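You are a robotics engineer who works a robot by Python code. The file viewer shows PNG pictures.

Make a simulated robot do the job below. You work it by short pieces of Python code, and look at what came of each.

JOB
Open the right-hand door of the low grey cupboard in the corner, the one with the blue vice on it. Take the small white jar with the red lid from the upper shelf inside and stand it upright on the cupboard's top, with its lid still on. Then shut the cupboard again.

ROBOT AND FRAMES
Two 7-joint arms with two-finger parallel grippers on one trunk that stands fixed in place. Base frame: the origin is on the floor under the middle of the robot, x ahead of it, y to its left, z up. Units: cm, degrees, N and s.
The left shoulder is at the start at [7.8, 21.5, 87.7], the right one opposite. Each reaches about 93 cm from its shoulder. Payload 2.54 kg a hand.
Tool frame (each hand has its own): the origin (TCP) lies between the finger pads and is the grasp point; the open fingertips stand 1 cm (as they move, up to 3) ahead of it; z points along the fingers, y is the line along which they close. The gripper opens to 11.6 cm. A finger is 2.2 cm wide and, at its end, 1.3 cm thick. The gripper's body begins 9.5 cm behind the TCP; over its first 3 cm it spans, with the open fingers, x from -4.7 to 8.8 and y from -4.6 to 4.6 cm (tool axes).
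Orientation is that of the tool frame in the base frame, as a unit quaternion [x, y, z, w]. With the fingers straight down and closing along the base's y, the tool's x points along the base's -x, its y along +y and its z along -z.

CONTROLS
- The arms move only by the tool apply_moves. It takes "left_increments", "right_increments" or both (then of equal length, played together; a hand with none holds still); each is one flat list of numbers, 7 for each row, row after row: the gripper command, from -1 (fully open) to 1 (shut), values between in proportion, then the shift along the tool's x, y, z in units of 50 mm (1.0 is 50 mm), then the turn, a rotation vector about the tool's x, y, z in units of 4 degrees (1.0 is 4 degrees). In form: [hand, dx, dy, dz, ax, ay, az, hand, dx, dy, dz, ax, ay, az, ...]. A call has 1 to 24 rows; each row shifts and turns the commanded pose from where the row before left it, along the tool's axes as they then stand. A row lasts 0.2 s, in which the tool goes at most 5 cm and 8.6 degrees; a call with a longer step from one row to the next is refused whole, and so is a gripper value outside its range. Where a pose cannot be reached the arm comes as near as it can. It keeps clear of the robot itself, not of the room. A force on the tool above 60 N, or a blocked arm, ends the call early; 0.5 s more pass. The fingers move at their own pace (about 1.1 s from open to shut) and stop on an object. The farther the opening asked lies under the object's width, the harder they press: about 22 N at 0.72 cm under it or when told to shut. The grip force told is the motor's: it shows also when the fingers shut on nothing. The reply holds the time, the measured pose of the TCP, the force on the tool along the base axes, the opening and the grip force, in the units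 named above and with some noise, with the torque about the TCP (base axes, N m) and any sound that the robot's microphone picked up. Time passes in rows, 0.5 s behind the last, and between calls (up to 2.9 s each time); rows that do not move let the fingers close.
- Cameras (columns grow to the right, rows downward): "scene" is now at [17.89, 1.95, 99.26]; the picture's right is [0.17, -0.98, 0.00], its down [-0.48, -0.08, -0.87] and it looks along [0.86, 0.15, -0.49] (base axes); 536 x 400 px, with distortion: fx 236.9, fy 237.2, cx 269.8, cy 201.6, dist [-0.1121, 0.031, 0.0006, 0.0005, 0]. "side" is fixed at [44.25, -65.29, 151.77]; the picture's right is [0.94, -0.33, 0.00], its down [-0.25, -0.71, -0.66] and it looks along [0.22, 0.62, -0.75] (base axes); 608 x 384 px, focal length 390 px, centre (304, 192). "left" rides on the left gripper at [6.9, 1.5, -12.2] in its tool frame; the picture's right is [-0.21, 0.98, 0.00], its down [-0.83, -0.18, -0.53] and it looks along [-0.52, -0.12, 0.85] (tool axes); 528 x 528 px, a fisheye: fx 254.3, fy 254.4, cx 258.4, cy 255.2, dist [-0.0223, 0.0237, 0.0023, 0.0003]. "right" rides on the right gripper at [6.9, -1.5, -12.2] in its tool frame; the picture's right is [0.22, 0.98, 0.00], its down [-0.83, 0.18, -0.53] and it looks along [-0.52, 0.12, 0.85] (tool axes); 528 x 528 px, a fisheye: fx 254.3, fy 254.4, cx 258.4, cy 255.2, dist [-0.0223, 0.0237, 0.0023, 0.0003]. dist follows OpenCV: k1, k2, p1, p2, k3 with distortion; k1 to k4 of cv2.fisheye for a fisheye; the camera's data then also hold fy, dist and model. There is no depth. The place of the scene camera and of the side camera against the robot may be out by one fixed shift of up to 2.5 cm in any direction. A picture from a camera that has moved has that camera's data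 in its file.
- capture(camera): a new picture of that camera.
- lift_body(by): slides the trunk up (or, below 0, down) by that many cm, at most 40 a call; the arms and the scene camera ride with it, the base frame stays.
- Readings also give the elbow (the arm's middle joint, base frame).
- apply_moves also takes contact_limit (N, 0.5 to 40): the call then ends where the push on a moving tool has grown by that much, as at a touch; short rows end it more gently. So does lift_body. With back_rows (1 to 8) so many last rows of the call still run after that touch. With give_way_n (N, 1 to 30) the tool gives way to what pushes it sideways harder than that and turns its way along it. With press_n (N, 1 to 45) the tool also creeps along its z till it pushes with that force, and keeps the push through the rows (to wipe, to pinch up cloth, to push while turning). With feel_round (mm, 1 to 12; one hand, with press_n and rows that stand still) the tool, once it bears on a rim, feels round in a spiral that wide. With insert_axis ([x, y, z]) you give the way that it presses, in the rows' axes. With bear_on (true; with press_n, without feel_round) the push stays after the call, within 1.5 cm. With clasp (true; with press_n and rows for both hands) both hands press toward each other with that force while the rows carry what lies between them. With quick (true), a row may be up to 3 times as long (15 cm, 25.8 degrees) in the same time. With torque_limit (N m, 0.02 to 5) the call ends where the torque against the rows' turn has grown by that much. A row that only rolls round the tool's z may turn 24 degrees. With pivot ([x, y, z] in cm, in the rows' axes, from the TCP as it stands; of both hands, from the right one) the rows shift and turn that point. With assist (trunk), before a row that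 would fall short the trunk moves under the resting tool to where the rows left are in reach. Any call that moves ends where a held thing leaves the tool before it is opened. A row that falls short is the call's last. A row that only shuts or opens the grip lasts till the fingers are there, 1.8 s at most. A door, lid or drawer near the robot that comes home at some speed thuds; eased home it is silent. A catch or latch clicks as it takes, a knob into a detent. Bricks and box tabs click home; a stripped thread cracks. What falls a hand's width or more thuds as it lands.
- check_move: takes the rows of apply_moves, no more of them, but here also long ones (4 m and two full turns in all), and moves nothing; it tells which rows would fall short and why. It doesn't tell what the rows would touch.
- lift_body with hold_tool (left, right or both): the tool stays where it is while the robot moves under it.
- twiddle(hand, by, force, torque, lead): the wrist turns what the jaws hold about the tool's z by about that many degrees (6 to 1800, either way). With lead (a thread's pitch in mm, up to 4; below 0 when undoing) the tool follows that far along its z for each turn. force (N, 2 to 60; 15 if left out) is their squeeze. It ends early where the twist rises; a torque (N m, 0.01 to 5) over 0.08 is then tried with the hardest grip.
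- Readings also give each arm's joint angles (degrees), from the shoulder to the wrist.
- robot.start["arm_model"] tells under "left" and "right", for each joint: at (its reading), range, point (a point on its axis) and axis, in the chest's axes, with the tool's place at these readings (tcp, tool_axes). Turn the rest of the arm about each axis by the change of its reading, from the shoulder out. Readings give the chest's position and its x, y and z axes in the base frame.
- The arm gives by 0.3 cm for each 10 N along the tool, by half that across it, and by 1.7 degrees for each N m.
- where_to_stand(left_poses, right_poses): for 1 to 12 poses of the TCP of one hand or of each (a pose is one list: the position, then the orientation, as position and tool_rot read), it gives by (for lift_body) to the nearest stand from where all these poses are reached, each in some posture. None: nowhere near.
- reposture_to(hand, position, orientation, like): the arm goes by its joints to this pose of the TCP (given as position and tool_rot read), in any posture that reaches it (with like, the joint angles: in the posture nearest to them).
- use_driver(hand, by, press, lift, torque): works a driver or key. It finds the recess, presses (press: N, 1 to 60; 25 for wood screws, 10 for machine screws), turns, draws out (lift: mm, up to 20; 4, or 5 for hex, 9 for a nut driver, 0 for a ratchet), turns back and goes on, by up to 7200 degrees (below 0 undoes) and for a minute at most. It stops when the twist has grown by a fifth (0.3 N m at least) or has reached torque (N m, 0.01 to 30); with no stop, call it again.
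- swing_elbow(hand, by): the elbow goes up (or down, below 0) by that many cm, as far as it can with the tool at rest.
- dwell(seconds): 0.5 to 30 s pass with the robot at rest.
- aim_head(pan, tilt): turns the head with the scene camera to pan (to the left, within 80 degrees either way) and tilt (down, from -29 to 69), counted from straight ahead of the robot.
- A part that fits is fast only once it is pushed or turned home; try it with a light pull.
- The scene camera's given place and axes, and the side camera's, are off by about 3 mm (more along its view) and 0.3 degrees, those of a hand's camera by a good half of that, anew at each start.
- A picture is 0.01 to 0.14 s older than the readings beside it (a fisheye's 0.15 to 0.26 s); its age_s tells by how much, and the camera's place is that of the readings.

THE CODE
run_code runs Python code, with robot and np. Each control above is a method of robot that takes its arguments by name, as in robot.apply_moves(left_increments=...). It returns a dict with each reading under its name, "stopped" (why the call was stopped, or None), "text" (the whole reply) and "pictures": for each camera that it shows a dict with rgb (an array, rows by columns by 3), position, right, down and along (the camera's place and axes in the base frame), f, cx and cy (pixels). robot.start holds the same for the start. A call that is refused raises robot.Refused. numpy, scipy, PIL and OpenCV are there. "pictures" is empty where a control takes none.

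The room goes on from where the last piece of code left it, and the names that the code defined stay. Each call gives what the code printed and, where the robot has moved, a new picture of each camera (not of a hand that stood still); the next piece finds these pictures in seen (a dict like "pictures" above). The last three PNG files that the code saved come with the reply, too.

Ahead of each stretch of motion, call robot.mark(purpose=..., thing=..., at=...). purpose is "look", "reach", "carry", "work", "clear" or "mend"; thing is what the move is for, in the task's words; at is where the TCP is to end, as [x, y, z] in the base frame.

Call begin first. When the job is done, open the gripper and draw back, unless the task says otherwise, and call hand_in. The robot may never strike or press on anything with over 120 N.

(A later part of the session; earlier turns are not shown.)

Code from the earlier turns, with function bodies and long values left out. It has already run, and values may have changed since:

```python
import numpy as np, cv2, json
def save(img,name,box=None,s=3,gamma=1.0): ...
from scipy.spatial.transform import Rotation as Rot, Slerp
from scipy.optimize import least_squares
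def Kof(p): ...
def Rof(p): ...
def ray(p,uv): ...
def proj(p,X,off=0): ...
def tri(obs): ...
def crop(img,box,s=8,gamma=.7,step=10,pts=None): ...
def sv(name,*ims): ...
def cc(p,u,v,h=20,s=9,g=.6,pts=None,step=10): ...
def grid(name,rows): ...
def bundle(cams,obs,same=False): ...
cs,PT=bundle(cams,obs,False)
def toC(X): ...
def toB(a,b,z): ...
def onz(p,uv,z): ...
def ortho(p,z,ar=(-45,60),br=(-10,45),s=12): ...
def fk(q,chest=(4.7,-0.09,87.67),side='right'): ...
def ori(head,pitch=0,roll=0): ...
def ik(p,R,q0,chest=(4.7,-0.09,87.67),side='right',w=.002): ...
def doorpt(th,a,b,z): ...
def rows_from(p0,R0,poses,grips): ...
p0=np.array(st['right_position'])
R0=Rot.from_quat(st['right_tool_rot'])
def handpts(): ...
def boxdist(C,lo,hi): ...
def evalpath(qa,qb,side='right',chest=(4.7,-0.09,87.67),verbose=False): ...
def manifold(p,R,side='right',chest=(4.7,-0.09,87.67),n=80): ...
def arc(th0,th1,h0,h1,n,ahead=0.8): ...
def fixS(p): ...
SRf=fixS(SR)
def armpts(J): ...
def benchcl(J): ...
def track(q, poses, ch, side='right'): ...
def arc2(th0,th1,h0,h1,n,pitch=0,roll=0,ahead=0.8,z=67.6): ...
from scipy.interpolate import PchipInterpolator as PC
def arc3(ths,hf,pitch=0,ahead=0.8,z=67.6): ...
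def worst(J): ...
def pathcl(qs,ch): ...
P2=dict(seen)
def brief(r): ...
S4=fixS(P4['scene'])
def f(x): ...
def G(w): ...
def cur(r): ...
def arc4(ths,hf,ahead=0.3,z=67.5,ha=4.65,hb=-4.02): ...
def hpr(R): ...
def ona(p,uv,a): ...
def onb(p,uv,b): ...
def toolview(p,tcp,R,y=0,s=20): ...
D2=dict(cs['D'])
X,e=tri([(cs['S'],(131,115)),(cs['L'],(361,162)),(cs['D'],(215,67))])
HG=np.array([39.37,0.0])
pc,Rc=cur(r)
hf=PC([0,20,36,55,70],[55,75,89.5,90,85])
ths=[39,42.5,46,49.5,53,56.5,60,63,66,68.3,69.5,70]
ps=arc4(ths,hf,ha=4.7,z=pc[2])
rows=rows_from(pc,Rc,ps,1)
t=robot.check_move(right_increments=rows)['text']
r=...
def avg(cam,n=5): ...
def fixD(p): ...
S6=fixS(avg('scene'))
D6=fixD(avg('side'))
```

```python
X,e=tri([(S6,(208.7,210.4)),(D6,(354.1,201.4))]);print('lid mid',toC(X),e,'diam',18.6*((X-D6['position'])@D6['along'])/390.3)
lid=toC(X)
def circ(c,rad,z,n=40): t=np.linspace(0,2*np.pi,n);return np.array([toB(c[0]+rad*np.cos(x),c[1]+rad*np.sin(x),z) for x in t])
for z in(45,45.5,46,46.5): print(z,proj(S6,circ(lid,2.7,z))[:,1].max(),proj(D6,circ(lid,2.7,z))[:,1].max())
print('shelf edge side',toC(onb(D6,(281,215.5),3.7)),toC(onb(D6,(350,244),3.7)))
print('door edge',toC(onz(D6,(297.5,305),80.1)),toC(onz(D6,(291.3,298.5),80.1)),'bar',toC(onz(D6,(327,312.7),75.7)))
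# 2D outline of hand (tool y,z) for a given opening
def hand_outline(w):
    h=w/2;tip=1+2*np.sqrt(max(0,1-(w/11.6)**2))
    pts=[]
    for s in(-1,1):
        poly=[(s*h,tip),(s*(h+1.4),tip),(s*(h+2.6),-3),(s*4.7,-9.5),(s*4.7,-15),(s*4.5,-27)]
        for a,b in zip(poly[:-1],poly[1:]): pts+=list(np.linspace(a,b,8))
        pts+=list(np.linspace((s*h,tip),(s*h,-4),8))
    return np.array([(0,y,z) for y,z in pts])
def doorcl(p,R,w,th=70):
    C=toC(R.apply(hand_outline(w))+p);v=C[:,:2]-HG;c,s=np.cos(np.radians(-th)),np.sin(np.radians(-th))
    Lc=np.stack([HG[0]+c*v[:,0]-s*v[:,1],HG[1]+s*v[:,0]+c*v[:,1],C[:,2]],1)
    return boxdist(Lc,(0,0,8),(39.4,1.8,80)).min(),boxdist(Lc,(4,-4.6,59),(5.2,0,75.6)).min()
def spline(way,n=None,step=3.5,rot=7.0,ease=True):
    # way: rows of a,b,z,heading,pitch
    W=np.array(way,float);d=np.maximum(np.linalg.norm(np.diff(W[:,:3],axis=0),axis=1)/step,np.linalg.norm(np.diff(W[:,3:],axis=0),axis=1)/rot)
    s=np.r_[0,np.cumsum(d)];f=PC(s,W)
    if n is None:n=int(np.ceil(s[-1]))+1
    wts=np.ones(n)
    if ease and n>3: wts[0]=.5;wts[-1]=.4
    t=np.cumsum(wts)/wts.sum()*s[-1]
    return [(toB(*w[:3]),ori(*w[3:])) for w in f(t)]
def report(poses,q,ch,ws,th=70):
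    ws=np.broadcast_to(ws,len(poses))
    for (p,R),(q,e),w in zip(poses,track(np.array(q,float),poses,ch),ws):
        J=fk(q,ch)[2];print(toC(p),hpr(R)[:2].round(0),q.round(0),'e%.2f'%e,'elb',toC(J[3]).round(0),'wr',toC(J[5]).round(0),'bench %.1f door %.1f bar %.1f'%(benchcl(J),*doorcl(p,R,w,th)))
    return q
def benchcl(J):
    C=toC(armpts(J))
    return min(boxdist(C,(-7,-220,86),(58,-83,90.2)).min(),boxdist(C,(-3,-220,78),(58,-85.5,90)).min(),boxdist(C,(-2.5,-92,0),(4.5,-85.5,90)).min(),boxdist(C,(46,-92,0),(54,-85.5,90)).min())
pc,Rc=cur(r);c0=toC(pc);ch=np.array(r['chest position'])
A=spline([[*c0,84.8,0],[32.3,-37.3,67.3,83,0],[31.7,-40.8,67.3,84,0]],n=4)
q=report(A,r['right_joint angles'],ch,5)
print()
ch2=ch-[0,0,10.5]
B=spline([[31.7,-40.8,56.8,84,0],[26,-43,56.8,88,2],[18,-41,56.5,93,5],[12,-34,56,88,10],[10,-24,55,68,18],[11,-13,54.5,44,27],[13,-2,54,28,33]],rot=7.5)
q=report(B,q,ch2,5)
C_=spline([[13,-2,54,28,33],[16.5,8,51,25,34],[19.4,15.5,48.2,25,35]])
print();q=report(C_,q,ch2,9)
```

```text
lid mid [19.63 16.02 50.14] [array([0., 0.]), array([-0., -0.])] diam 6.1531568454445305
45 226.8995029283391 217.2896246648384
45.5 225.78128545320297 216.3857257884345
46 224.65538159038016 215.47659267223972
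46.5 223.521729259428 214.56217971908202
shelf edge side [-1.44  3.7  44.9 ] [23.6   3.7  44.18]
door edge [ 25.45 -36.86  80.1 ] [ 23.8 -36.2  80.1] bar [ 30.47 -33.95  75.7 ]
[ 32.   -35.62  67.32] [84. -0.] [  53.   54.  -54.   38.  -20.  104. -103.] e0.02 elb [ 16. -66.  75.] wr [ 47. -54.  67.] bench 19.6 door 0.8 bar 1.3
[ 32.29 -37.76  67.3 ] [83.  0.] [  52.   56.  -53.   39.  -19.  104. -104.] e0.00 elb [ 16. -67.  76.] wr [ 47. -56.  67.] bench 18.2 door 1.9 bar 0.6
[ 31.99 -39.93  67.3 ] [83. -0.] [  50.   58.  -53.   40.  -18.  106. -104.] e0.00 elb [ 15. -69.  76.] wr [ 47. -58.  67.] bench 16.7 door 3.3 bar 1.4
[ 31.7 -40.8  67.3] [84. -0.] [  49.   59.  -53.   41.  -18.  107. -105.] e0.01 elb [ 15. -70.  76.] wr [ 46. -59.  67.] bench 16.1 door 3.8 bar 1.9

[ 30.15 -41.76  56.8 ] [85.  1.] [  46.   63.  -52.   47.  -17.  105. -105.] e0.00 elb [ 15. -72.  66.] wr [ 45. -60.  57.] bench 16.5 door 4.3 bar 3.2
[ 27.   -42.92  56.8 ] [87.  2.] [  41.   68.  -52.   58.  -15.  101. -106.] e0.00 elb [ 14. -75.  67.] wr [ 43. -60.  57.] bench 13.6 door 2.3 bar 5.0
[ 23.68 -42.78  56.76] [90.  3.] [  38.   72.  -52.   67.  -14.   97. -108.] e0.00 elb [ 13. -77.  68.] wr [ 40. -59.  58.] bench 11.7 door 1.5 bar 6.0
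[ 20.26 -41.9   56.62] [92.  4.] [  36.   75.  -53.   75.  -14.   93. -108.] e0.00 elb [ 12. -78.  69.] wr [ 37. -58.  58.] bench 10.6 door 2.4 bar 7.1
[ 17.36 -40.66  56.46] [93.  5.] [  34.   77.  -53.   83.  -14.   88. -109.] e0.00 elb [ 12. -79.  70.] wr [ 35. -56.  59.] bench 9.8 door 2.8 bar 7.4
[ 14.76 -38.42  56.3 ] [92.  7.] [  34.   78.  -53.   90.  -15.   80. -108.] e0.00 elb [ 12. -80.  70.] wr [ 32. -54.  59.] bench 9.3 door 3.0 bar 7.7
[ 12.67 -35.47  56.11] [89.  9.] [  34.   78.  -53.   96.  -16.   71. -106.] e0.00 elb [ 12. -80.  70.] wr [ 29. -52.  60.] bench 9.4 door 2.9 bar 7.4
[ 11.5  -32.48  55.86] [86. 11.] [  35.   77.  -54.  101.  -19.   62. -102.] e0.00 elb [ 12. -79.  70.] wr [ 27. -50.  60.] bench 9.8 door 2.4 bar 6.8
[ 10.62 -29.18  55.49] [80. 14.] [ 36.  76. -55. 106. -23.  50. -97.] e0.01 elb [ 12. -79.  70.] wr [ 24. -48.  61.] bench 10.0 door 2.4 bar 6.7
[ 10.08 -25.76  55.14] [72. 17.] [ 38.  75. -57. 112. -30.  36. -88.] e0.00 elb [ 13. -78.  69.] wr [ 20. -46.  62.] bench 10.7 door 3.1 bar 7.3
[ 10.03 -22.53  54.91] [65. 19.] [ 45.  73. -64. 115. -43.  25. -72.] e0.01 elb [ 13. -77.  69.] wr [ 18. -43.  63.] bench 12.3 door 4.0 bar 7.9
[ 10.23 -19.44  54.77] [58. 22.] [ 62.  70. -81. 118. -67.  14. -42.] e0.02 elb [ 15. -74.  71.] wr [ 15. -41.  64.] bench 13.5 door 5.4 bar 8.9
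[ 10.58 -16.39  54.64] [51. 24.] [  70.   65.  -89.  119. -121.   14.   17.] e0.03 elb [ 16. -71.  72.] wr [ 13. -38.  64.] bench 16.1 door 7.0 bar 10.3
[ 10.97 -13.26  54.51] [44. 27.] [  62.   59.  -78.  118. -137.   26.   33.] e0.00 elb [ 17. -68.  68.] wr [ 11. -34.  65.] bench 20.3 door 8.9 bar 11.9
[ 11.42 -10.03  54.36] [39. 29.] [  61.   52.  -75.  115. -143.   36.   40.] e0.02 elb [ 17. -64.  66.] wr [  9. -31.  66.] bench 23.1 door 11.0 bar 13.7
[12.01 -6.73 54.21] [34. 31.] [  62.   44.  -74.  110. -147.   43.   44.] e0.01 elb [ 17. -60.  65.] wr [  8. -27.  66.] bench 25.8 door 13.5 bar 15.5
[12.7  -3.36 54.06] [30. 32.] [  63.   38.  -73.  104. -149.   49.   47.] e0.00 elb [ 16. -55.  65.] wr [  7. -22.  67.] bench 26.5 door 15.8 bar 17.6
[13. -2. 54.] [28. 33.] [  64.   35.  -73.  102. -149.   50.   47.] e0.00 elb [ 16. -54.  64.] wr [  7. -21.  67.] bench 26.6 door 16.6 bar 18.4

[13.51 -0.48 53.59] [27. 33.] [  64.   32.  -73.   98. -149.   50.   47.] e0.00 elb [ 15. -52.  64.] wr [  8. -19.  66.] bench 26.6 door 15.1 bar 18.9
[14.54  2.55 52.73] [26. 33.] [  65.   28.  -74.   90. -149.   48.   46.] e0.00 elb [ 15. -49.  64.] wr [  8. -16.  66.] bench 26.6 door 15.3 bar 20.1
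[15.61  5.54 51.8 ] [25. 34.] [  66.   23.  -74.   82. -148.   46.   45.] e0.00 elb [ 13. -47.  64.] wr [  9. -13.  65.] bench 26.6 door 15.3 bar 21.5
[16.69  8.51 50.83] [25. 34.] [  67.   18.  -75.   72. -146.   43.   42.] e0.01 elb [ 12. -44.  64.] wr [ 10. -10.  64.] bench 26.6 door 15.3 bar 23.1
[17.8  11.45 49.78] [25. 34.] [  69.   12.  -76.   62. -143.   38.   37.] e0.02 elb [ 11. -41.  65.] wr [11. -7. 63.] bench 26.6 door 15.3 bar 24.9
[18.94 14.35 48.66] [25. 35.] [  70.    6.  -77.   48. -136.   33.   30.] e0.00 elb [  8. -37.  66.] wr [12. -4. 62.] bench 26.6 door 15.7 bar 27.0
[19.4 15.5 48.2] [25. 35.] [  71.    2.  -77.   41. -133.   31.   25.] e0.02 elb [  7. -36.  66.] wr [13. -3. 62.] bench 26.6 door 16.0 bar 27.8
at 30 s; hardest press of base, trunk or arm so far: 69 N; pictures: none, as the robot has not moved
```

```python
A=[(pc,Rc)]+spline([[*c0,84.8,0],[32.7,-37.2,67.3,82,0],[31.8,-41.5,67.3,83,0]],n=4)
rows=rows_from(pc,Rc,A,G(4.0))
t=robot.check_move(right_increments=rows)['text'];print(t)
report(A,r['right_joint angles'],ch,4)
if t.startswith('every'):
    robot.mark(purpose='clear',thing='handle of the right-hand cupboard door',at=A[-1][0].tolist())
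    r=robot.apply_moves(right_increments=rows);brief(r)
    P7=r['pictures']
    if not r['stopped']:
        robot.mark(purpose='reach',thing='small white jar with the red lid',at=toB(19.5,15.7,47.8).tolist())
        r=robot.lift_body(by=-10.3);brief(r);print(r['left_position'],r['left_force'])
```

```text
every row is in reach
[ 31.58 -34.56  67.34] [85. -0.] [  54.   53.  -54.   38.  -21.  104. -103.] e0.02 elb [ 16. -65.  75.] wr [ 47. -53.  67.] bench 20.3 door 0.3 bar 0.1
[ 32.28 -35.7   67.32] [83. -0.] [  53.   54.  -54.   38.  -20.  103. -103.] e0.02 elb [ 16. -66.  75.] wr [ 47. -54.  67.] bench 19.6 door 1.3 bar 0.8
[ 32.69 -38.05  67.3 ] [82. -0.] [  52.   56.  -53.   39.  -19.  104. -104.] e0.00 elb [ 16. -68.  76.] wr [ 47. -57.  67.] bench 18.0 door 2.5 bar 0.8
[ 32.26 -40.49  67.3 ] [82.  0.] [  49.   59.  -52.   41.  -18.  105. -104.] e0.00 elb [ 15. -69.  76.] wr [ 47. -59.  67.] bench 16.2 door 3.8 bar 2.0
[ 31.8 -41.5  67.3] [83. -0.] [  48.   60.  -52.   42.  -17.  106. -105.] e0.02 elb [ 15. -70.  76.] wr [ 46. -60.  67.] bench 15.3 door 4.3 bar 2.6
stopped None
t 32.5
right_position [54.77, -42.45, 67.63]
right_tool_rot [0.535, 0.464, 0.533, -0.463]
right_force [0.3, -0.5, -0.6]
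right_moment [-0.01, -0.01, -0.01]
right_gripper_width 3.98
right_grasp_force 0.0
right_joint angles [46.8, 61.4, -51.1, 44.5, -16.8, 103.6, -104.3]
right_elbow [22.06, -51.33, 76.23]
right joints allow a turn about the tool's z of [290.0, -70.0]
trunk travel left (down, up) [-11.3, 17.6]
chest position [4.68, 0.02, 87.62]
head pan, tilt [-10.0, 33.0]
hardest press of base, trunk or arm so far 69 N
stops so far 3
C tcp [ 31.79 -41.28  67.63] C elbow [ 14.94 -70.69  76.23]
stopped None
t 34.3
right_position [54.92, -42.39, 57.2]
right_tool_rot [0.534, 0.465, 0.532, -0.464]
right_force [-0.1, 0.3, -0.4]
right_moment [0.01, -0.01, -0.01]
right_gripper_width 3.98
right_grasp_force 0.2
right_joint angles [47.5, 61.5, -52.7, 44.4, -16.0, 103.6, -104.7]
right_elbow [22.13, -51.47, 66.11]
trunk travel left (down, up) [-1.0, 27.9]
chest position [4.85, -0.02, 77.42]
head pan, tilt [-10.0, 33.0]
hardest press of base, trunk or arm so far 69 N
stops so far 3
C tcp [ 31.86 -41.13  57.2 ] C elbow [ 15.09 -70.74  66.11]
[51.54, 18.96, 96.89] [1.0, 0.4, 0.5]
at 34 s; hardest press of base, trunk or arm so far: 69 N; pictures: scene, right, left, side
```

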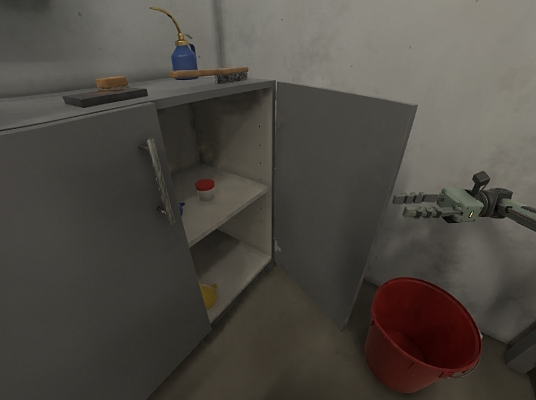

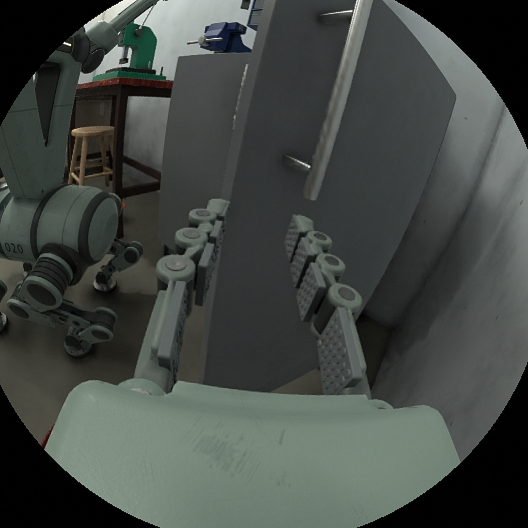

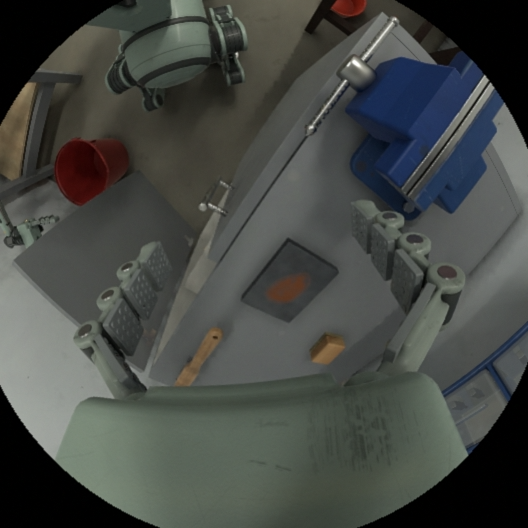

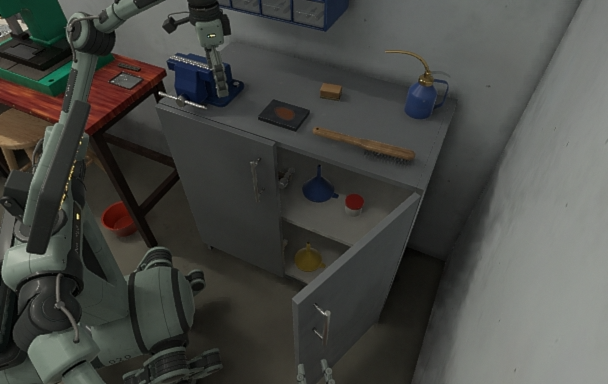

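```python
P8=dict(seen)
pc,Rc=cur(r);c0=toC(pc);ch=np.array(r['chest position'])
JAR=np.array([19.65,16.05]);Rj=ori(25,36)
pre=toC(toB(*JAR,47.6)-Rj.apply([0,0,9.5]));print(pre)
wayB=[[*c0,82,0],[26,-43.8,55.5,87,1],[17.5,-42,54,93,5],[11,-34,53,88,11],[9.3,-24,53,68,21],[10.5,-12,53.5,44,30],[13.5,-0.5,54,28,35],[*pre,25,36]]
B=spline(wayB,step=3.8,rot=7.5);print(len(B))
ws=[4]*(len(B)-8)+[9.5]*8
q=report(B,r['right_joint angles'],ch,ws)
rowsB=rows_from(pc,Rc,B,[G(w) for w in ws])
print(robot.check_move(right_increments=rowsB)['text'])
# fingertip reach from the hand pictures
def intool(p,uv,tcp,R,x): 
    o=R.inv().apply(p['position']-tcp);d=R.inv().apply(ray(p,uv));return o+d*(x-o[0])/d[0]
print(intool(P8['right'],(229,201),pc,Rc,1.1),intool(P8['right'],(293,215),pc,Rc,1.1),intool(P8['right'],(162,203),pc,Rc,1.1),intool(P8['right'],(355,242),pc,Rc,1.1))
```

```text
[17.02  8.83 53.18]
20
[ 30.23 -42.31  56.66] [83.  0.] [  44.   64.  -52.   49.  -15.  103. -106.] e0.00 elb [ 14. -73.  66.] wr [ 45. -61.  57.] bench 15.7 door 4.4 bar 3.9
[ 26.86 -43.73  55.7 ] [86.  1.] [  39.   69.  -52.   58.  -13.  101. -109.] e0.00 elb [ 13. -75.  67.] wr [ 42. -61.  56.] bench 13.2 door 2.8 bar 6.6
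[ 23.16 -43.55  54.93] [89.  2.] [  35.   72.  -53.   67.  -12.   97. -111.] e0.00 elb [ 13. -77.  68.] wr [ 40. -60.  56.] bench 11.6 door 2.8 bar 8.1
[ 19.33 -42.65  54.29] [92.  4.] [  33.   75.  -54.   76.  -13.   93. -113.] e0.00 elb [ 12. -78.  69.] wr [ 37. -59.  56.] bench 10.4 door 4.0 bar 9.5
[ 16.2  -41.25  53.78] [93.  6.] [  31.   77.  -54.   84.  -14.   86. -113.] e0.00 elb [ 12. -79.  70.] wr [ 34. -57.  56.] bench 9.6 door 4.4 bar 10.1
[ 13.36 -38.38  53.3 ] [91.  8.] [  31.   78.  -55.   91.  -15.   77. -112.] e0.00 elb [ 12. -80.  70.] wr [ 30. -54.  57.] bench 9.3 door 4.3 bar 9.9
[ 11.32 -34.9   53.02] [89. 10.] [  31.   77.  -55.   97.  -18.   67. -108.] e0.00 elb [ 12. -79.  70.] wr [ 27. -52.  57.] bench 9.7 door 3.6 bar 9.0
[ 10.36 -31.67  53.  ] [85. 13.] [  33.   76.  -56.  102.  -21.   58. -103.] e0.01 elb [ 12. -79.  69.] wr [ 25. -49.  58.] bench 10.1 door 2.9 bar 7.9
[  9.66 -28.3   53.  ] [78. 17.] [ 35.  76. -57. 108. -27.  44. -95.] e0.02 elb [ 12. -78.  70.] wr [ 22. -47.  60.] bench 10.4 door 3.2 bar 7.7
[  9.32 -24.85  53.  ] [70. 20.] [ 40.  74. -61. 114. -38.  31. -81.] e0.00 elb [ 13. -77.  69.] wr [ 19. -45.  61.] bench 11.4 door 4.1 bar 8.1
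[  9.38 -21.4   53.04] [63. 23.] [ 52.  71. -72. 117. -57.  20. -58.] e0.02 elb [ 14. -75.  70.] wr [ 16. -42.  62.] bench 13.2 door 5.0 bar 8.8
[  9.7  -17.9   53.19] [55. 26.] [ 70.  67. -92. 118. -99.  12.  -8.] e0.01 elb [ 16. -72.  72.] wr [ 13. -39.  64.] bench 15.2 door 6.5 bar 10.0
[ 10.16 -14.35  53.39] [48. 29.] [  68.   60.  -86.  118. -131.   22.   28.] e0.00 elb [ 17. -68.  70.] wr [ 11. -35.  65.] bench 19.1 door 8.3 bar 11.5
[ 10.71 -10.75  53.56] [42. 31.] [  65.   53.  -81.  115. -140.   33.   38.] e0.03 elb [ 17. -64.  68.] wr [ 10. -31.  66.] bench 23.0 door 10.5 bar 13.2
[11.55 -7.06 53.77] [36. 33.] [  65.   45.  -78.  111. -144.   42.   44.] e0.01 elb [ 17. -59.  67.] wr [  8. -27.  66.] bench 25.8 door 13.3 bar 15.3
[12.62 -3.34 53.94] [30. 34.] [  67.   38.  -77.  104. -146.   48.   47.] e0.01 elb [ 17. -55.  66.] wr [  8. -22.  67.] bench 26.4 door 14.6 bar 17.4
[13.76  0.31 53.99] [28. 35.] [  68.   32.  -77.   96. -145.   50.   48.] e0.00 elb [ 16. -51.  67.] wr [  8. -18.  68.] bench 26.5 door 14.9 bar 19.1
[15.01  3.89 53.79] [26. 36.] [  70.   26.  -78.   87. -144.   49.   46.] e0.00 elb [ 15. -48.  67.] wr [  9. -14.  67.] bench 26.5 door 15.0 bar 20.8
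[16.42  7.43 53.39] [25. 36.] [  72.   20.  -78.   77. -142.   46.   43.] e0.01 elb [ 14. -44.  67.] wr [ 10. -10.  67.] bench 26.5 door 14.9 bar 22.7
[17.02  8.83 53.18] [25. 36.] [  72.   18.  -78.   72. -140.   44.   41.] e0.00 elb [ 13. -43.  67.] wr [11. -9. 67.] bench 26.5 door 14.9 bar 23.4
every row is in reach
[ 1.1  -2.29  3.69] [1.1  2.05 3.53] [ 1.1  -6.15  1.47] [1.1  6.   1.43]
at 34 s; hardest press of base, trunk or arm so far: 69 N; pictures: scene, side
```

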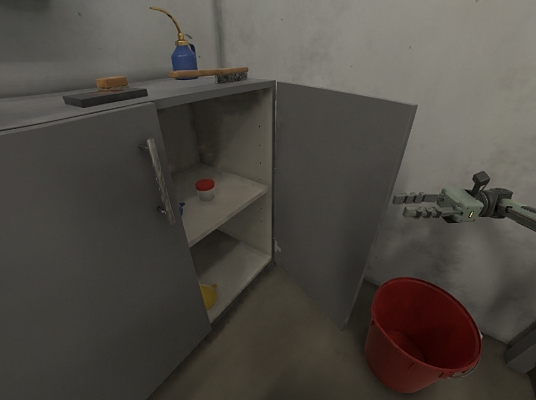

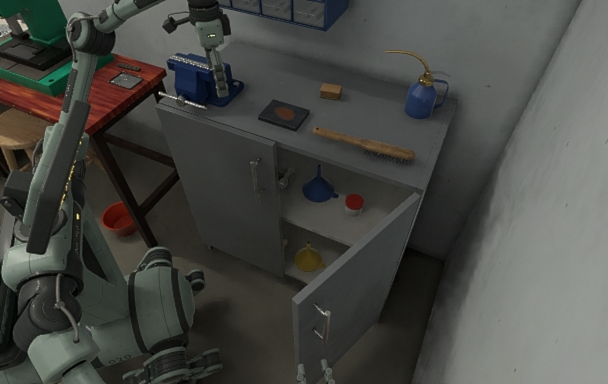

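```python
pre=toC(toB(*JAR,47.6)-Rj.apply([0,0,10.5]))
wayB=[[*c0,82,0],[26,-44,55.5,87,1],[17.5,-42,53.5,93,5],[10.8,-34,52,88,11],[9.3,-24,52,68,24],[10.7,-12,53,44,35],[13.5,-0.5,54,28,36],[*pre,25,36]]
B=spline(wayB,step=3.6,rot=7)
ws=[4]*(len(B)-8)+[9.5]*8
o=track(np.array(r['right_joint angles']),B,ch);Q=np.array([x[0] for x in o])
bc=min(benchcl(fk(x,ch)[2]) for x in Q);dc=min(doorcl(p,R,w)[0] for (p,R),w in zip(B,ws))
print(len(B),bc,dc,np.abs(np.diff(Q,axis=0)).max(),Q[-1])
rowsB=rows_from(pc,Rc,B,[G(w) for w in ws])
t=robot.check_move(right_increments=rowsB)['text'];print(t)
if t.startswith('every') and bc>9 and dc>2.5:
    robot.mark(purpose='reach',thing='small white jar with the red lid',at=toB(19.3,15.3,48).tolist())
    r=robot.apply_moves(right_increments=rowsB);brief(r)
```

```text
22 9.477363524231269 2.751935130499483 34.32195871920598 [  72.2    19.2   -77.99   74.71 -140.49   45.69   41.92]
every row is in reach
stopped None
t 39.3
right_position [78.99, 3.3, 53.8]
right_tool_rot [0.871, 0.193, 0.441, -0.099]
right_force [0.6, 0.0, -0.2]
right_moment [-0.01, 0.0, 0.0]
right_gripper_width 9.43
right_grasp_force 0.0
right_joint angles [68.0, 17.8, -71.0, 74.6, -142.6, 48.6, 37.2]
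right_elbow [39.53, -30.35, 65.63]
right joints allow a turn about the tool's z of [170.0, -280.0]
trunk travel left (down, up) [-1.0, 27.9]
chest position [4.69, 0.03, 77.51]
head pan, tilt [-10.0, 33.0]
hardest press of base, trunk or arm so far 69 N
stops so far 3
C tcp [16.57  8.2  53.8 ] C elbow [ 12.46 -43.5   65.63]
at 39 s; hardest press of base, trunk or arm so far: 69 N; pictures: scene, right, side
```

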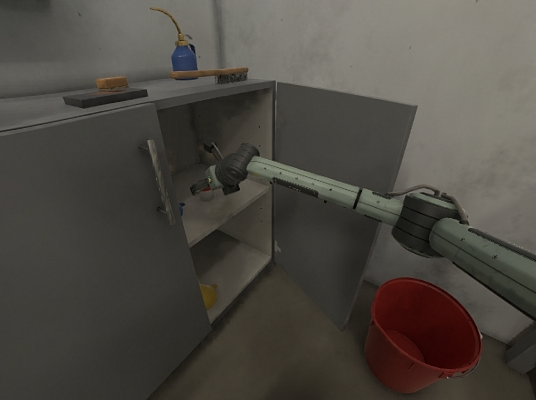

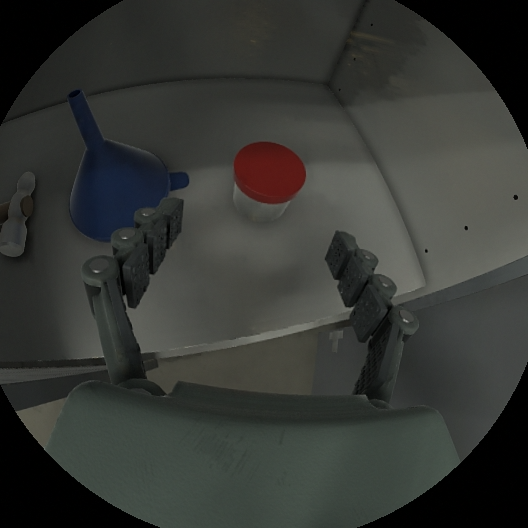

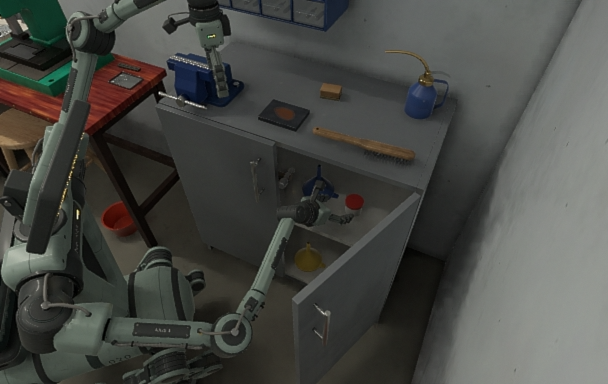

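```python
P9=dict(seen);R9=avg('right');S8=fixS(P8['scene'])
pts=np.concatenate([proj(R9,circ(JAR,3.08,50.7,16)),proj(R9,circ(JAR,2.8,45.3,16))])
sv('a.png',cc(R9,268,182,h=50,s=7,g=.45),cc(R9,268,182,h=50,s=7,g=.45,pts=pts))
grid('b.png',[[cc(R9,424,286,h=18,s=12,g=.5,step=5),cc(S8,264,187,h=18,s=12,g=.5,step=5),cc(S8,206,189,h=18,s=12,g=.5,step=5)],[cc(R9,178,181,h=18,s=12,g=.5,step=5),cc(D6,332,195,h=18,s=12,g=.5,step=5),cc(R9,78,98,h=18,s=12,g=.5,step=5)]])
```

```text
at 39 s; hardest press of base, trunk or arm so far: 69 N; pictures: a.png, b.png
```

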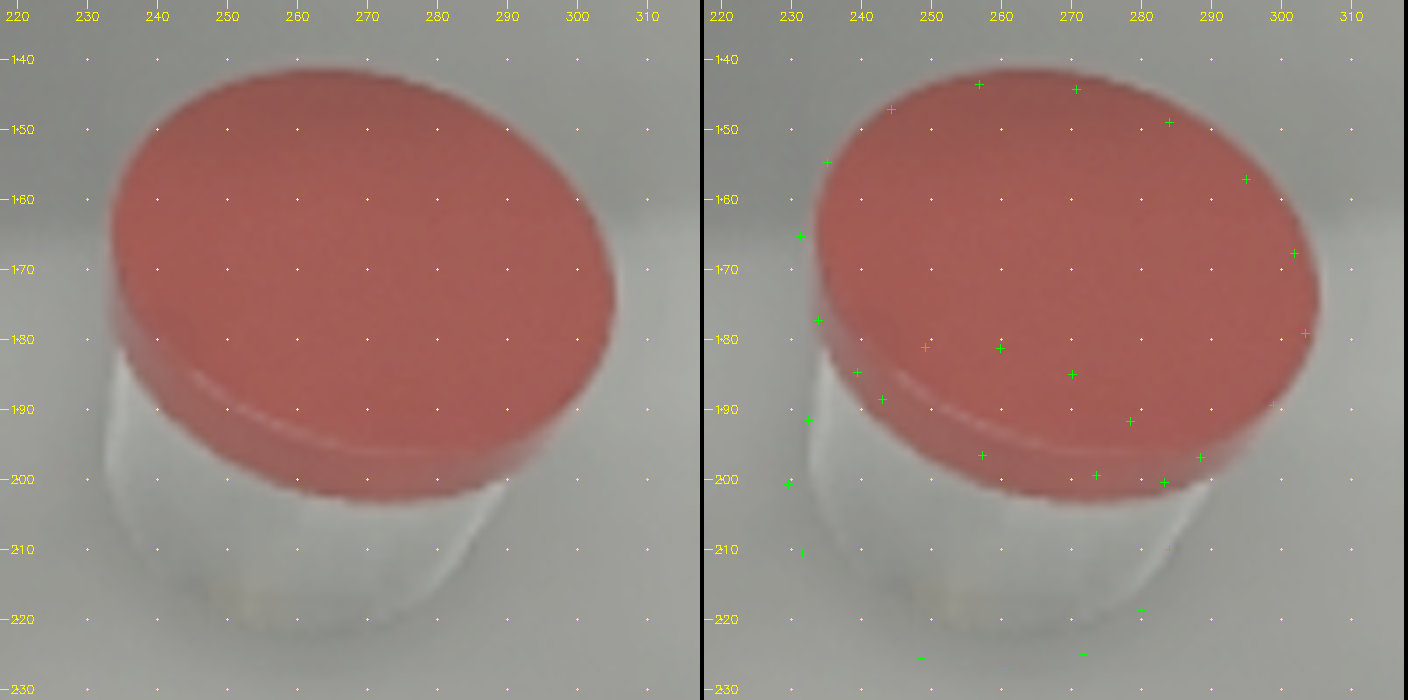

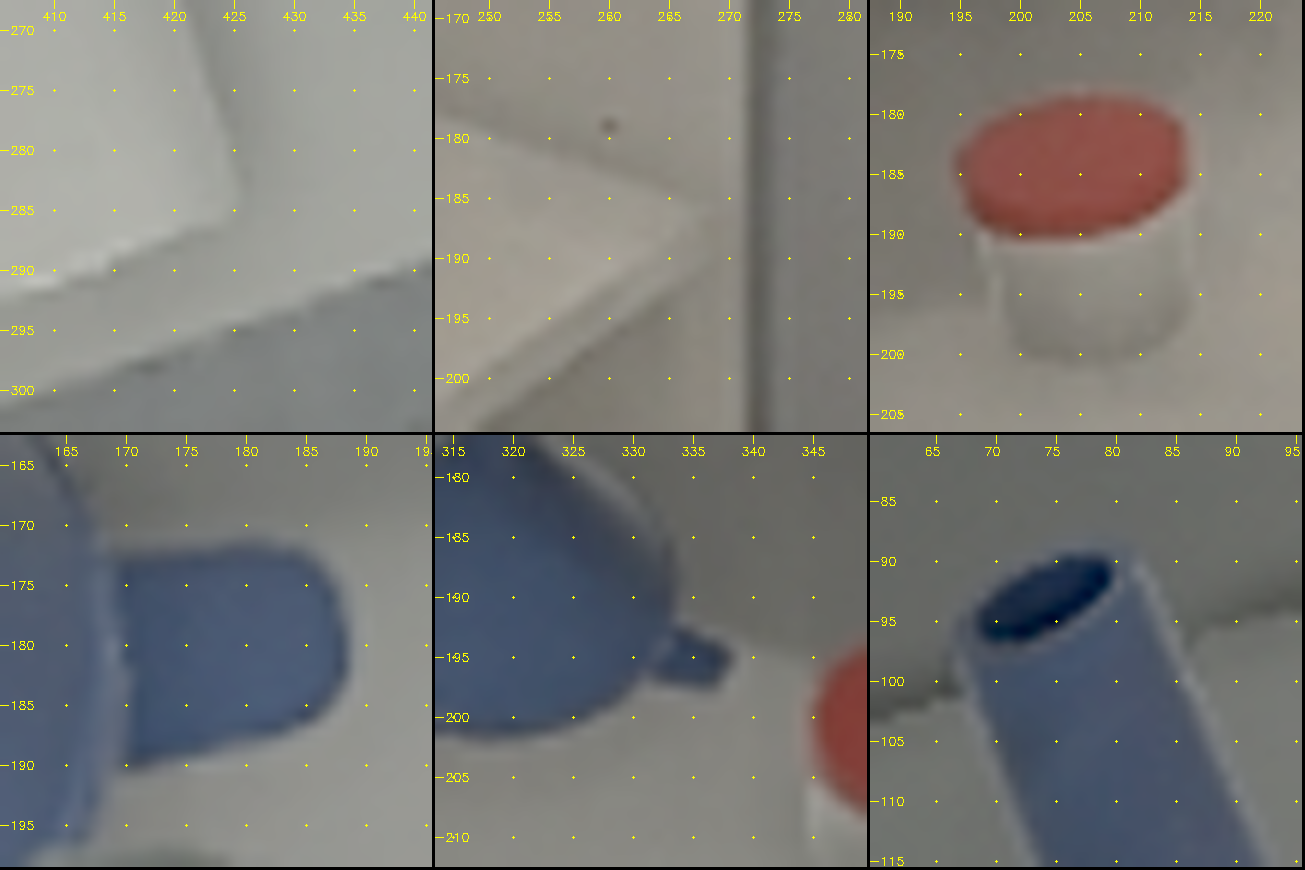

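```python
X,e=tri([(R9,(425.3,285.3)),(S8,(267.5,185.8)),(S6,(268,209.5))]);print('shelf corner',toC(X),e,toC(ona(R9,(425.3,285.3),37.8)))
X,e=tri([(R9,(179.5,180)),(D6,(335,195.2))]);print('tab',toC(X),e)
X,e=tri([(R9,(269.3,172.3)),(S8,(204.3,184.5))]);print('lid mid',toC(X),e)
top=[(233.5,164),(240,149.5),(250,143.5),(264,141),(280,144.5),(295,154.5),(303,166),(305.3,176),(275,196.8),(260,194.2),(246,186)]
low=[(236,184),(243,192.5),(255,200),(272,203.8),(285,202),(294,196)]
base=[(233,203),(238,212),(248,220),(260,222.5),(272,220.5),(279,216)]
def fitc(p,uvs,z):
    C=np.array([toC(onz(p,uv,z))[:2] for uv in uvs]);s=least_squares(lambda x:np.linalg.norm(C-x[:2],axis=1)-x[2],[*C.mean(0),3]);return s.x
for z in(50.2,50.6,51): 
    c=fitc(R9,top,z)
    s=least_squares(lambda x:[np.linalg.norm(toC(onz(R9,uv,x[0]))[:2]-c[:2])-c[2] for uv in low],[49.5])
    s2=least_squares(lambda x:[np.linalg.norm(toC(onz(R9,uv,x[0]))[:2]-c[:2])-x[1] for uv in base],[45.5,2.7])
    print(z,c,'lid low',s.x,'base',s2.x)
pc,Rc=cur(r)
print(intool(R9,(184,199),pc,Rc,1.1),intool(R9,(335,231),pc,Rc,1.1))
```

```text
shelf corner [37.69  3.66 45.25] [array([-0.6,  0.2]), array([ 0.2, -0.1]), array([-0.2, -0.1])] [37.8   3.66 45.26]
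tab [12.2  17.95 47.63] [array([-0. ,  1.5]), array([ 0.2, -0.4])]
lid mid [20.02 16.48 49.72] [array([-0.4, -0.4]), array([0.1, 0. ])]
50.2 [20.07 16.71  3.18] lid low [49.13] base [44.8   2.73]
50.6 [19.91 16.38  3.1 ] lid low [49.56] base [45.33  2.67]
51 [19.74 16.05  3.02] lid low [49.99] base [45.86  2.6 ]
[ 1.1  -4.96  2.  ] [1.1  4.71 1.77]
at 39 s; hardest press of base, trunk or arm so far: 69 N; pictures: none, as the robot has not moved
```

```python
JAR=np.array([19.92,16.4]);Rj=ori(25,34)
pj=toB(*JAR,47.4)-Rj.apply([0,0,1.5]);print(toC(pj))
sl=Slerp([0,1],Rot.concatenate([Rc,Rj]))
fr=[.15,.4,.65,.85,.96,1,1]
poses=[(pc+(pj-pc)*t,sl(t)) for t in fr]
rows=rows_from(pc,Rc,poses,[G(8.5)]*6+[G(5.0)])
t=robot.check_move(right_increments=rows)['text'];print(t)
if t.startswith('every'):
    robot.mark(purpose='reach',thing='small white jar with the red lid',at=pj.tolist())
    r=robot.apply_moves(right_increments=rows);brief(r);print(hpr(cur(r)[1]))
    save(robot.capture(camera='right')['pictures']['right']['rgb'],'a.png',box=(130,130,400,400),s=4,gamma=.5)
```

```text
[19.49 15.23 48.24]
every row is in reach
stopped None
t 42.2
right_position [85.96, 6.14, 48.22]
right_tool_rot [0.861, 0.192, 0.459, -0.103]
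right_force [0.8, -0.5, 0.7]
right_moment [0.01, 0.02, -0.06]
right_gripper_width 5.8
right_grasp_force 18.7
right_joint angles [68.2, 3.3, -72.0, 43.7, -137.4, 31.4, 25.1]
right_elbow [40.49, -21.71, 64.77]
right joints allow a turn about the tool's z of [170.0, -250.0]
trunk travel left (down, up) [-1.0, 27.9]
chest position [4.68, 0.03, 77.52]
head pan, tilt [-10.0, 33.0]
hardest press of base, trunk or arm so far 69 N
stops so far 3
C tcp [19.49 15.13 48.22] C elbow [  7.03 -36.71  64.77]
[25.22 33.86  0.08]
at 42 s; hardest press of base, trunk or arm so far: 69 N; pictures: scene, right, side, a.png
```

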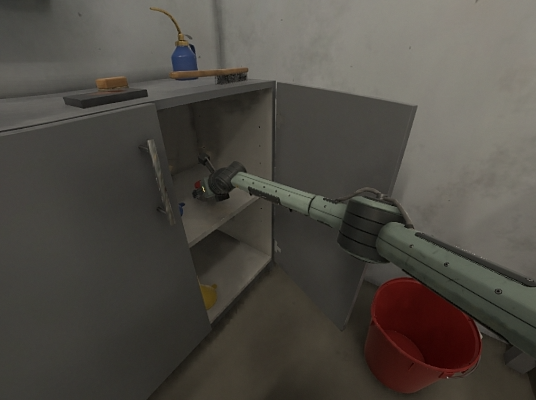

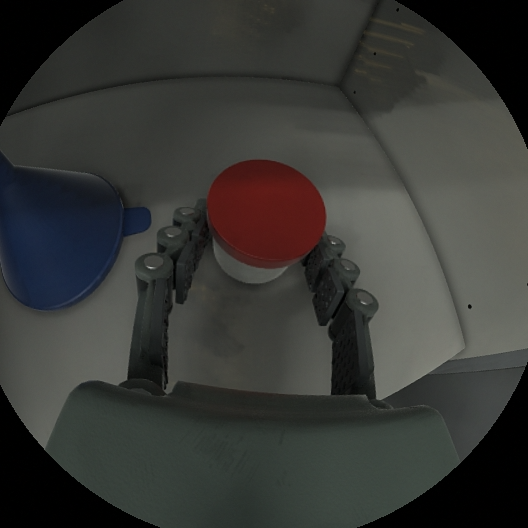

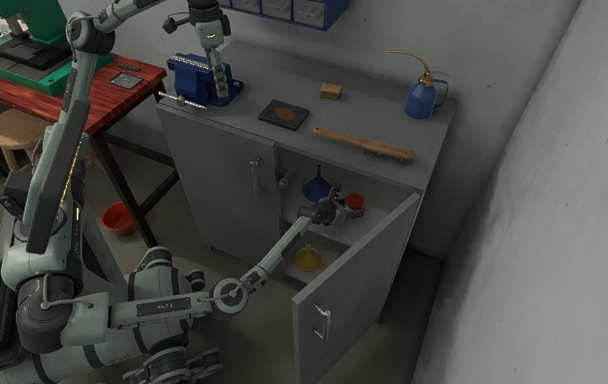

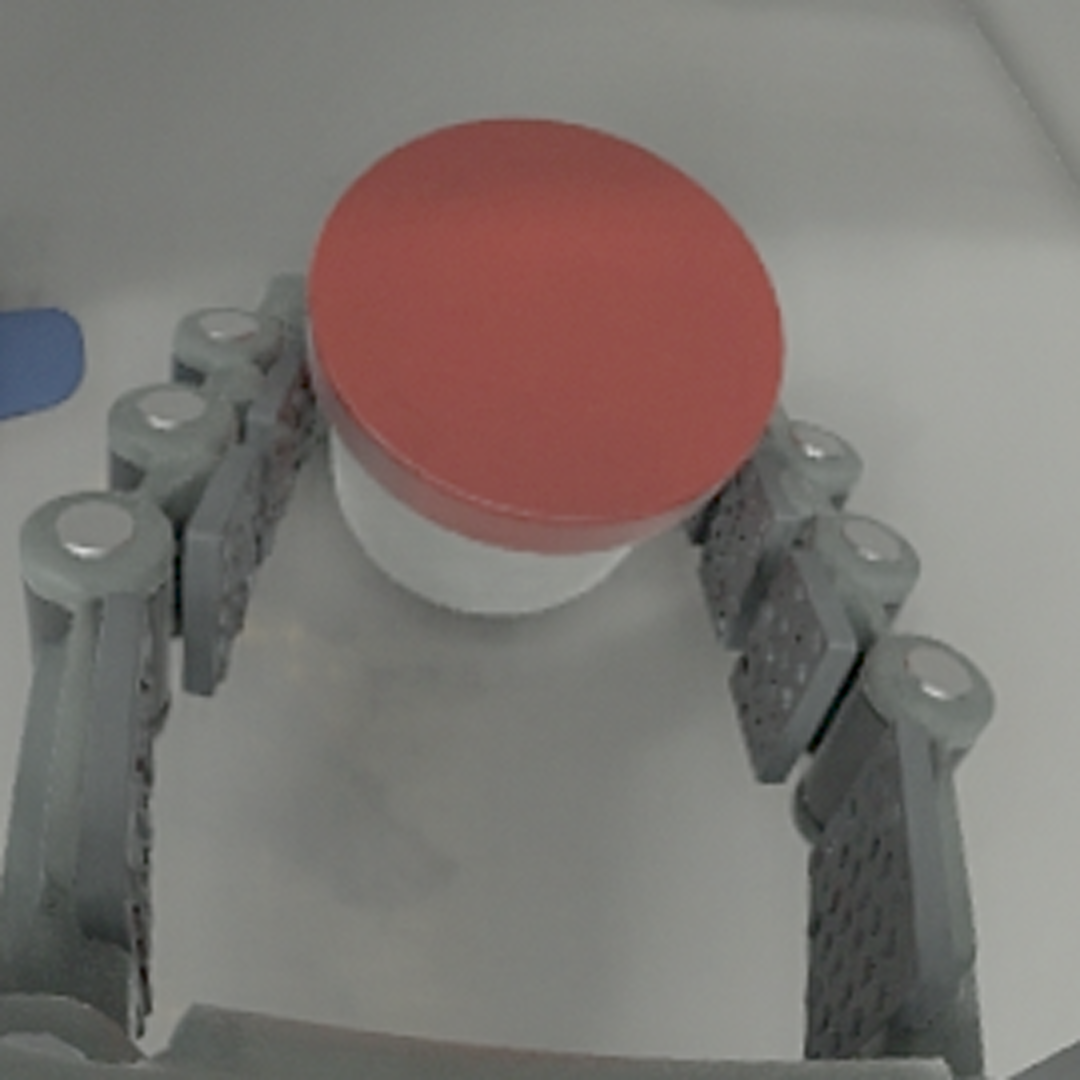

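```python
P10=dict(seen);r_grasp=r
c0=toC(pj)
way=[[*c0,25,34],[19,13.8,51,25,34],[15.5,5,55.5,24,34],[11.5,-4,62,21,34],[9.5,-8,71,18,34]]
Cp=spline(way,step=3.4)
q=report(Cp,r['right_joint angles'],np.array(r['chest position']),5.8)
rows=rows_from(pj,Rj,Cp,G(5.0))
t=robot.check_move(right_increments=rows)['text'];print(t)
SPOT=np.array([12.5,18.5]);Rp=ori(13,34);pp=toB(*SPOT,80.0+2.2)-Rp.apply([0,0,1.5])
if t.startswith('every'):
    robot.mark(purpose='carry',thing='small white jar with the red lid',at=pp.tolist())
    r=robot.apply_moves(right_increments=rows);brief(r)
    if not r['stopped'] and r['right_gripper_width']>5.4:
        r=robot.lift_body(by=10.2);brief(r)
```

```text
[19.27 14.57 49.81] [25. 34.] [  69.    5.  -72.   48. -139.   34.   27.] e0.00 elb [  8. -37.  65.] wr [13. -4. 63.] bench 26.5 door 17.0 bar 26.9
[18.58 12.67 51.95] [25. 34.] [  69.   10.  -71.   58. -141.   39.   32.] e0.01 elb [ 10. -40.  65.] wr [12. -6. 65.] bench 26.5 door 16.7 bar 25.5
[17.52  9.95 53.33] [25. 34.] [  68.   15.  -71.   69. -144.   44.   37.] e0.01 elb [ 11. -42.  65.] wr [11. -8. 66.] bench 26.5 door 16.6 bar 23.8
[16.3   6.93 54.54] [24. 34.] [  67.   20.  -70.   79. -147.   49.   41.] e0.01 elb [ 13. -45.  65.] wr [  9. -11.  68.] bench 26.5 door 16.8 bar 22.4
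[15.15  4.17 55.99] [24. 34.] [  66.   24.  -70.   88. -148.   53.   44.] e0.00 elb [ 14. -47.  65.] wr [  8. -14.  69.] bench 26.5 door 16.9 bar 21.4
[13.97  1.44 57.6 ] [23. 34.] [  66.   28.  -69.   96. -149.   58.   47.] e0.00 elb [ 15. -49.  65.] wr [  7. -17.  71.] bench 26.5 door 17.1 bar 21.0
[12.8  -1.2  59.34] [22. 34.] [  66.   31.  -68.  103. -149.   63.   49.] e0.00 elb [ 15. -51.  65.] wr [  5. -19.  72.] bench 26.5 door 17.4 bar 21.2
[11.77 -3.43 61.32] [21. 34.] [  66.   33.  -67.  108. -148.   67.   51.] e0.00 elb [ 16. -52.  66.] wr [  4. -21.  74.] bench 26.5 door 17.6 bar 21.5
[10.96 -5.12 63.66] [20. 34.] [  68.   34.  -65.  113. -147.   72.   53.] e0.00 elb [ 16. -53.  67.] wr [  3. -23.  77.] bench 26.5 door 17.9 bar 21.9
[10.26 -6.55 66.47] [19. 34.] [  70.   34.  -64.  116. -144.   76.   54.] e0.00 elb [ 17. -53.  68.] wr [  2. -24.  80.] bench 26.5 door 18.1 bar 22.1
[ 9.69 -7.66 69.65] [18. 34.] [  73.   34.  -62.  118. -141.   81.   55.] e0.00 elb [ 17. -52.  70.] wr [  1. -25.  83.] bench 26.5 door 18.3 bar 22.5
[ 9.5 -8.  71. ] [18. 34.] [  75.   34.  -61.  118. -140.   83.   55.] e0.00 elb [ 17. -52.  71.] wr [  1. -25.  84.] bench 26.5 door 18.4 bar 22.7
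every row is in reach
stopped None
t 45.1
right_position [62.47, -3.17, 70.76]
right_tool_rot [0.872, 0.139, 0.464, -0.074]
right_force [0.4, -0.4, 0.1]
right_moment [-0.01, 0.0, -0.01]
right_gripper_width 5.8
right_grasp_force 18.7
right_joint angles [74.8, 34.4, -61.2, 118.6, -139.7, 82.5, 55.1]
right_elbow [36.89, -40.04, 70.42]
right joints allow a turn about the tool's z of [150.0, -290.0]
trunk travel left (down, up) [-1.0, 27.9]
chest position [4.83, 0.02, 77.17]
head pan, tilt [-10.0, 33.0]
hardest press of base, trunk or arm so far 69 N
stops so far 3
C tcp [ 9.46 -8.06 70.76] C elbow [ 17.44 -52.22  70.42]
stopped None
t 46.9
right_position [62.5, -3.23, 81.01]
right_tool_rot [0.872, 0.139, 0.464, -0.075]
right_force [-0.6, 0.3, 0.1]
right_moment [-0.03, -0.02, -0.02]
right_gripper_width 5.8
right_grasp_force 19.3
right_joint angles [75.1, 34.6, -61.7, 118.7, -139.7, 82.1, 55.5]
right_elbow [36.9, -39.91, 80.83]
trunk travel left (down, up) [-11.2, 17.7]
chest position [4.76, 0.08, 87.47]
head pan, tilt [-10.0, 33.0]
hardest press of base, trunk or arm so far 69 N
stops so far 3
C tcp [ 9.52 -8.08 81.01] C elbow [ 17.36 -52.12  80.83]
at 47 s; hardest press of base, trunk or arm so far: 69 N; pictures: scene, right, left, side
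```

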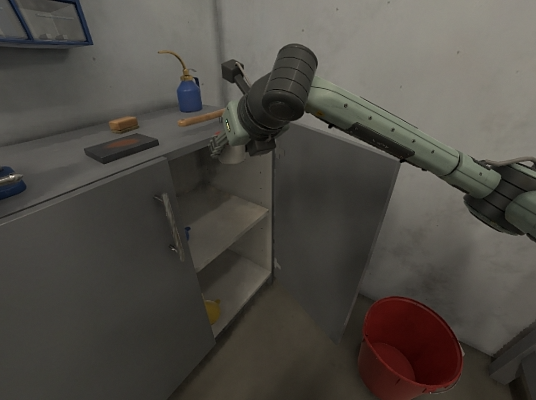

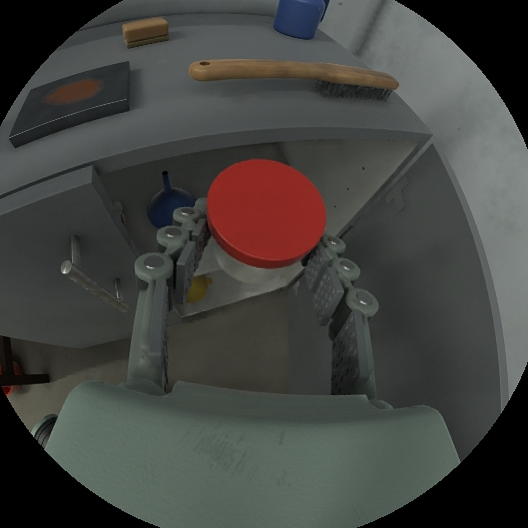

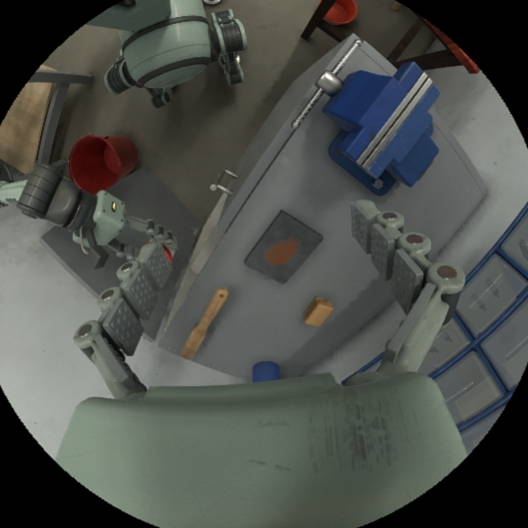

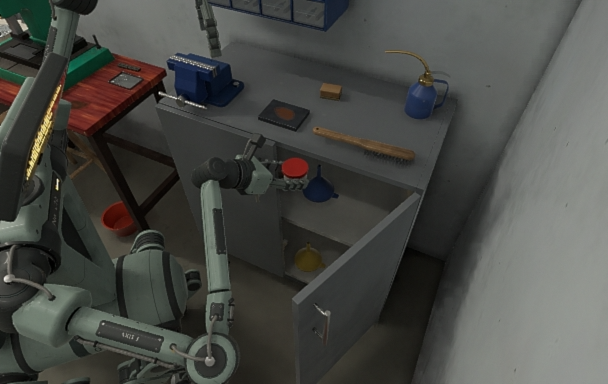

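```python
P11=dict(seen)
X,e=tri([(P11['right'],(205,63)),(cs['L'],(220.8,294.8))]);print('brush hole',toC(X),e)
print('top edge',toC(onb(P11['right'],(250,128),1.9)))
pc,Rc=cur(r);c0=toC(pc);ch=np.array(r['chest position'])
LH=Rot.from_quat(r['left_tool_rot']).apply(hand_outline(11.6))+np.array(r['left_position'])
SPOT=np.array([12.7,18.7]);Rp=ori(14,34);pp=toB(*SPOT,80.0+2.2)-Rp.apply([0,0,1.5]);cp=toC(pp);print(cp)
way=[[*c0,18,34],[11,-6,87.5,21,34],[12.3,1,90.5,22,34],[12.5,9,90.3,20,34],[12.2,15.5,88.3,16,34],[cp[0],cp[1],cp[2]+1.3,14,34]]
Tp=spline(way,step=3.3)
o=track(np.array(r['right_joint angles']),Tp,ch)
lc=[np.linalg.norm(armpts(fk(x[0],ch)[2])[:,None]-LH[None],axis=2).min() for x in o];print(np.round(lc,1))
q=report(Tp,r['right_joint angles'],ch,5.8)
rows=rows_from(Cp[-1][0]+(pc-Cp[-1][0]),Rc,Tp,G(5.0))
t=robot.check_move(right_increments=rows)['text'];print(t)
if t.startswith('every') and min(lc)>10:
    robot.mark(purpose='carry',thing='small white jar with the red lid',at=pp.tolist())
    r=robot.apply_moves(right_increments=rows);brief(r);print(hpr(cur(r)[1]))
```

```text
brush hole [ 9.51  6.64 84.63] [array([-0.3,  0.3]), array([-0.1,  0.2])]
top edge [12.37  1.9  80.84]
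[12.06 17.63 83.04]
[24.7 23.5 22.3 20.4 18.2 16.4 14.8 13.6 12.8 13.1 14.4 15.1]
[ 9.88 -7.93 82.81] [19. 34.] [  77.   34.  -60.  117. -137.   82.   53.] e0.00 elb [ 17. -52.  82.] wr [  1. -25.  96.] bench 24.9 door 18.5 bar 25.5
[10.55 -6.98 85.89] [20. 34.] [  80.   33.  -59.  113. -132.   82.   50.] e0.00 elb [ 17. -51.  83.] wr [  2. -25.  99.] bench 25.0 door 18.9 bar 27.1
[11.16 -5.56 87.96] [21. 34.] [  83.   31.  -58.  109. -130.   82.   47.] e0.00 elb [ 17. -50.  85.] wr [  3. -23. 101.] bench 25.1 door 19.5 bar 28.9
[11.81 -2.9  89.57] [22. 34.] [  85.   28.  -58.  102. -130.   81.   44.] e0.00 elb [ 17. -48.  86.] wr [  4. -21. 103.] bench 25.1 door 20.3 bar 31.4
[12.26  0.36 90.47] [22. 34.] [  87.   23.  -59.   95. -130.   79.   41.] e0.00 elb [ 16. -45.  87.] wr [  5. -18. 104.] bench 25.1 door 21.3 bar 33.9
[12.4   3.42 90.48] [22. 34.] [  88.   19.  -60.   88. -131.   77.   40.] e0.00 elb [ 14. -43.  87.] wr [  5. -14. 104.] bench 25.1 door 22.2 bar 35.9
[12.48  6.58 90.4 ] [21. 34.] [  89.   14.  -61.   81. -133.   75.   39.] e0.00 elb [ 13. -40.  88.] wr [  5. -11. 104.] bench 25.1 door 23.0 bar 37.9
[12.49  9.7  90.24] [20. 34.] [  90.    9.  -62.   73. -134.   72.   39.] e0.00 elb [ 11. -38.  88.] wr [  4.  -8. 103.] bench 25.1 door 24.0 bar 40.1
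[12.36 12.98 89.51] [18. 34.] [  91.    4.  -63.   64. -136.   70.   39.] e0.01 elb [  9. -35.  89.] wr [  3.  -4. 103.] bench 25.1 door 25.2 bar 42.2
[12.2  15.58 88.24] [16. 34.] [  92.   -1.  -65.   56. -138.   67.   40.] e0.01 elb [  6. -33.  89.] wr [  3.  -1. 101.] bench 25.1 door 26.0 bar 43.7
[12.09 17.2  85.7 ] [15. 34.] [  90.   -4.  -66.   52. -140.   64.   41.] e0.01 elb [  5. -32.  88.] wr [ 2.  0. 99.] bench 25.1 door 26.1 bar 43.8
[12.06 17.63 84.34] [14. 34.] [  89.   -5.  -67.   51. -142.   63.   42.] e0.03 elb [  5. -32.  88.] wr [ 2.  1. 97.] bench 25.1 door 26.0 bar 43.5
every row is in reach
stopped None
t 49.7
right_position [82.42, 13.32, 84.24]
right_tool_rot [0.875, 0.108, 0.468, -0.055]
right_force [-0.4, 0.5, 0.6]
right_moment [0.0, 0.01, 0.01]
right_gripper_width 5.8
right_grasp_force 19.3
right_joint angles [89.2, -5.1, -66.8, 50.9, -142.2, 63.4, 42.5]
right_elbow [42.76, -16.6, 87.75]
right joints allow a turn about the tool's z of [140.0, -230.0]
trunk travel left (down, up) [-11.2, 17.7]
chest position [4.76, 0.08, 87.48]
head pan, tilt [-10.0, 33.0]
hardest press of base, trunk or arm so far 69 N
stops so far 3
C tcp [11.91 17.71 84.24] C elbow [  5.02 -31.49  87.75]
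[13.74 33.75 -0.33]
at 50 s; hardest press of base, trunk or arm so far: 69 N; pictures: scene, right, side
```

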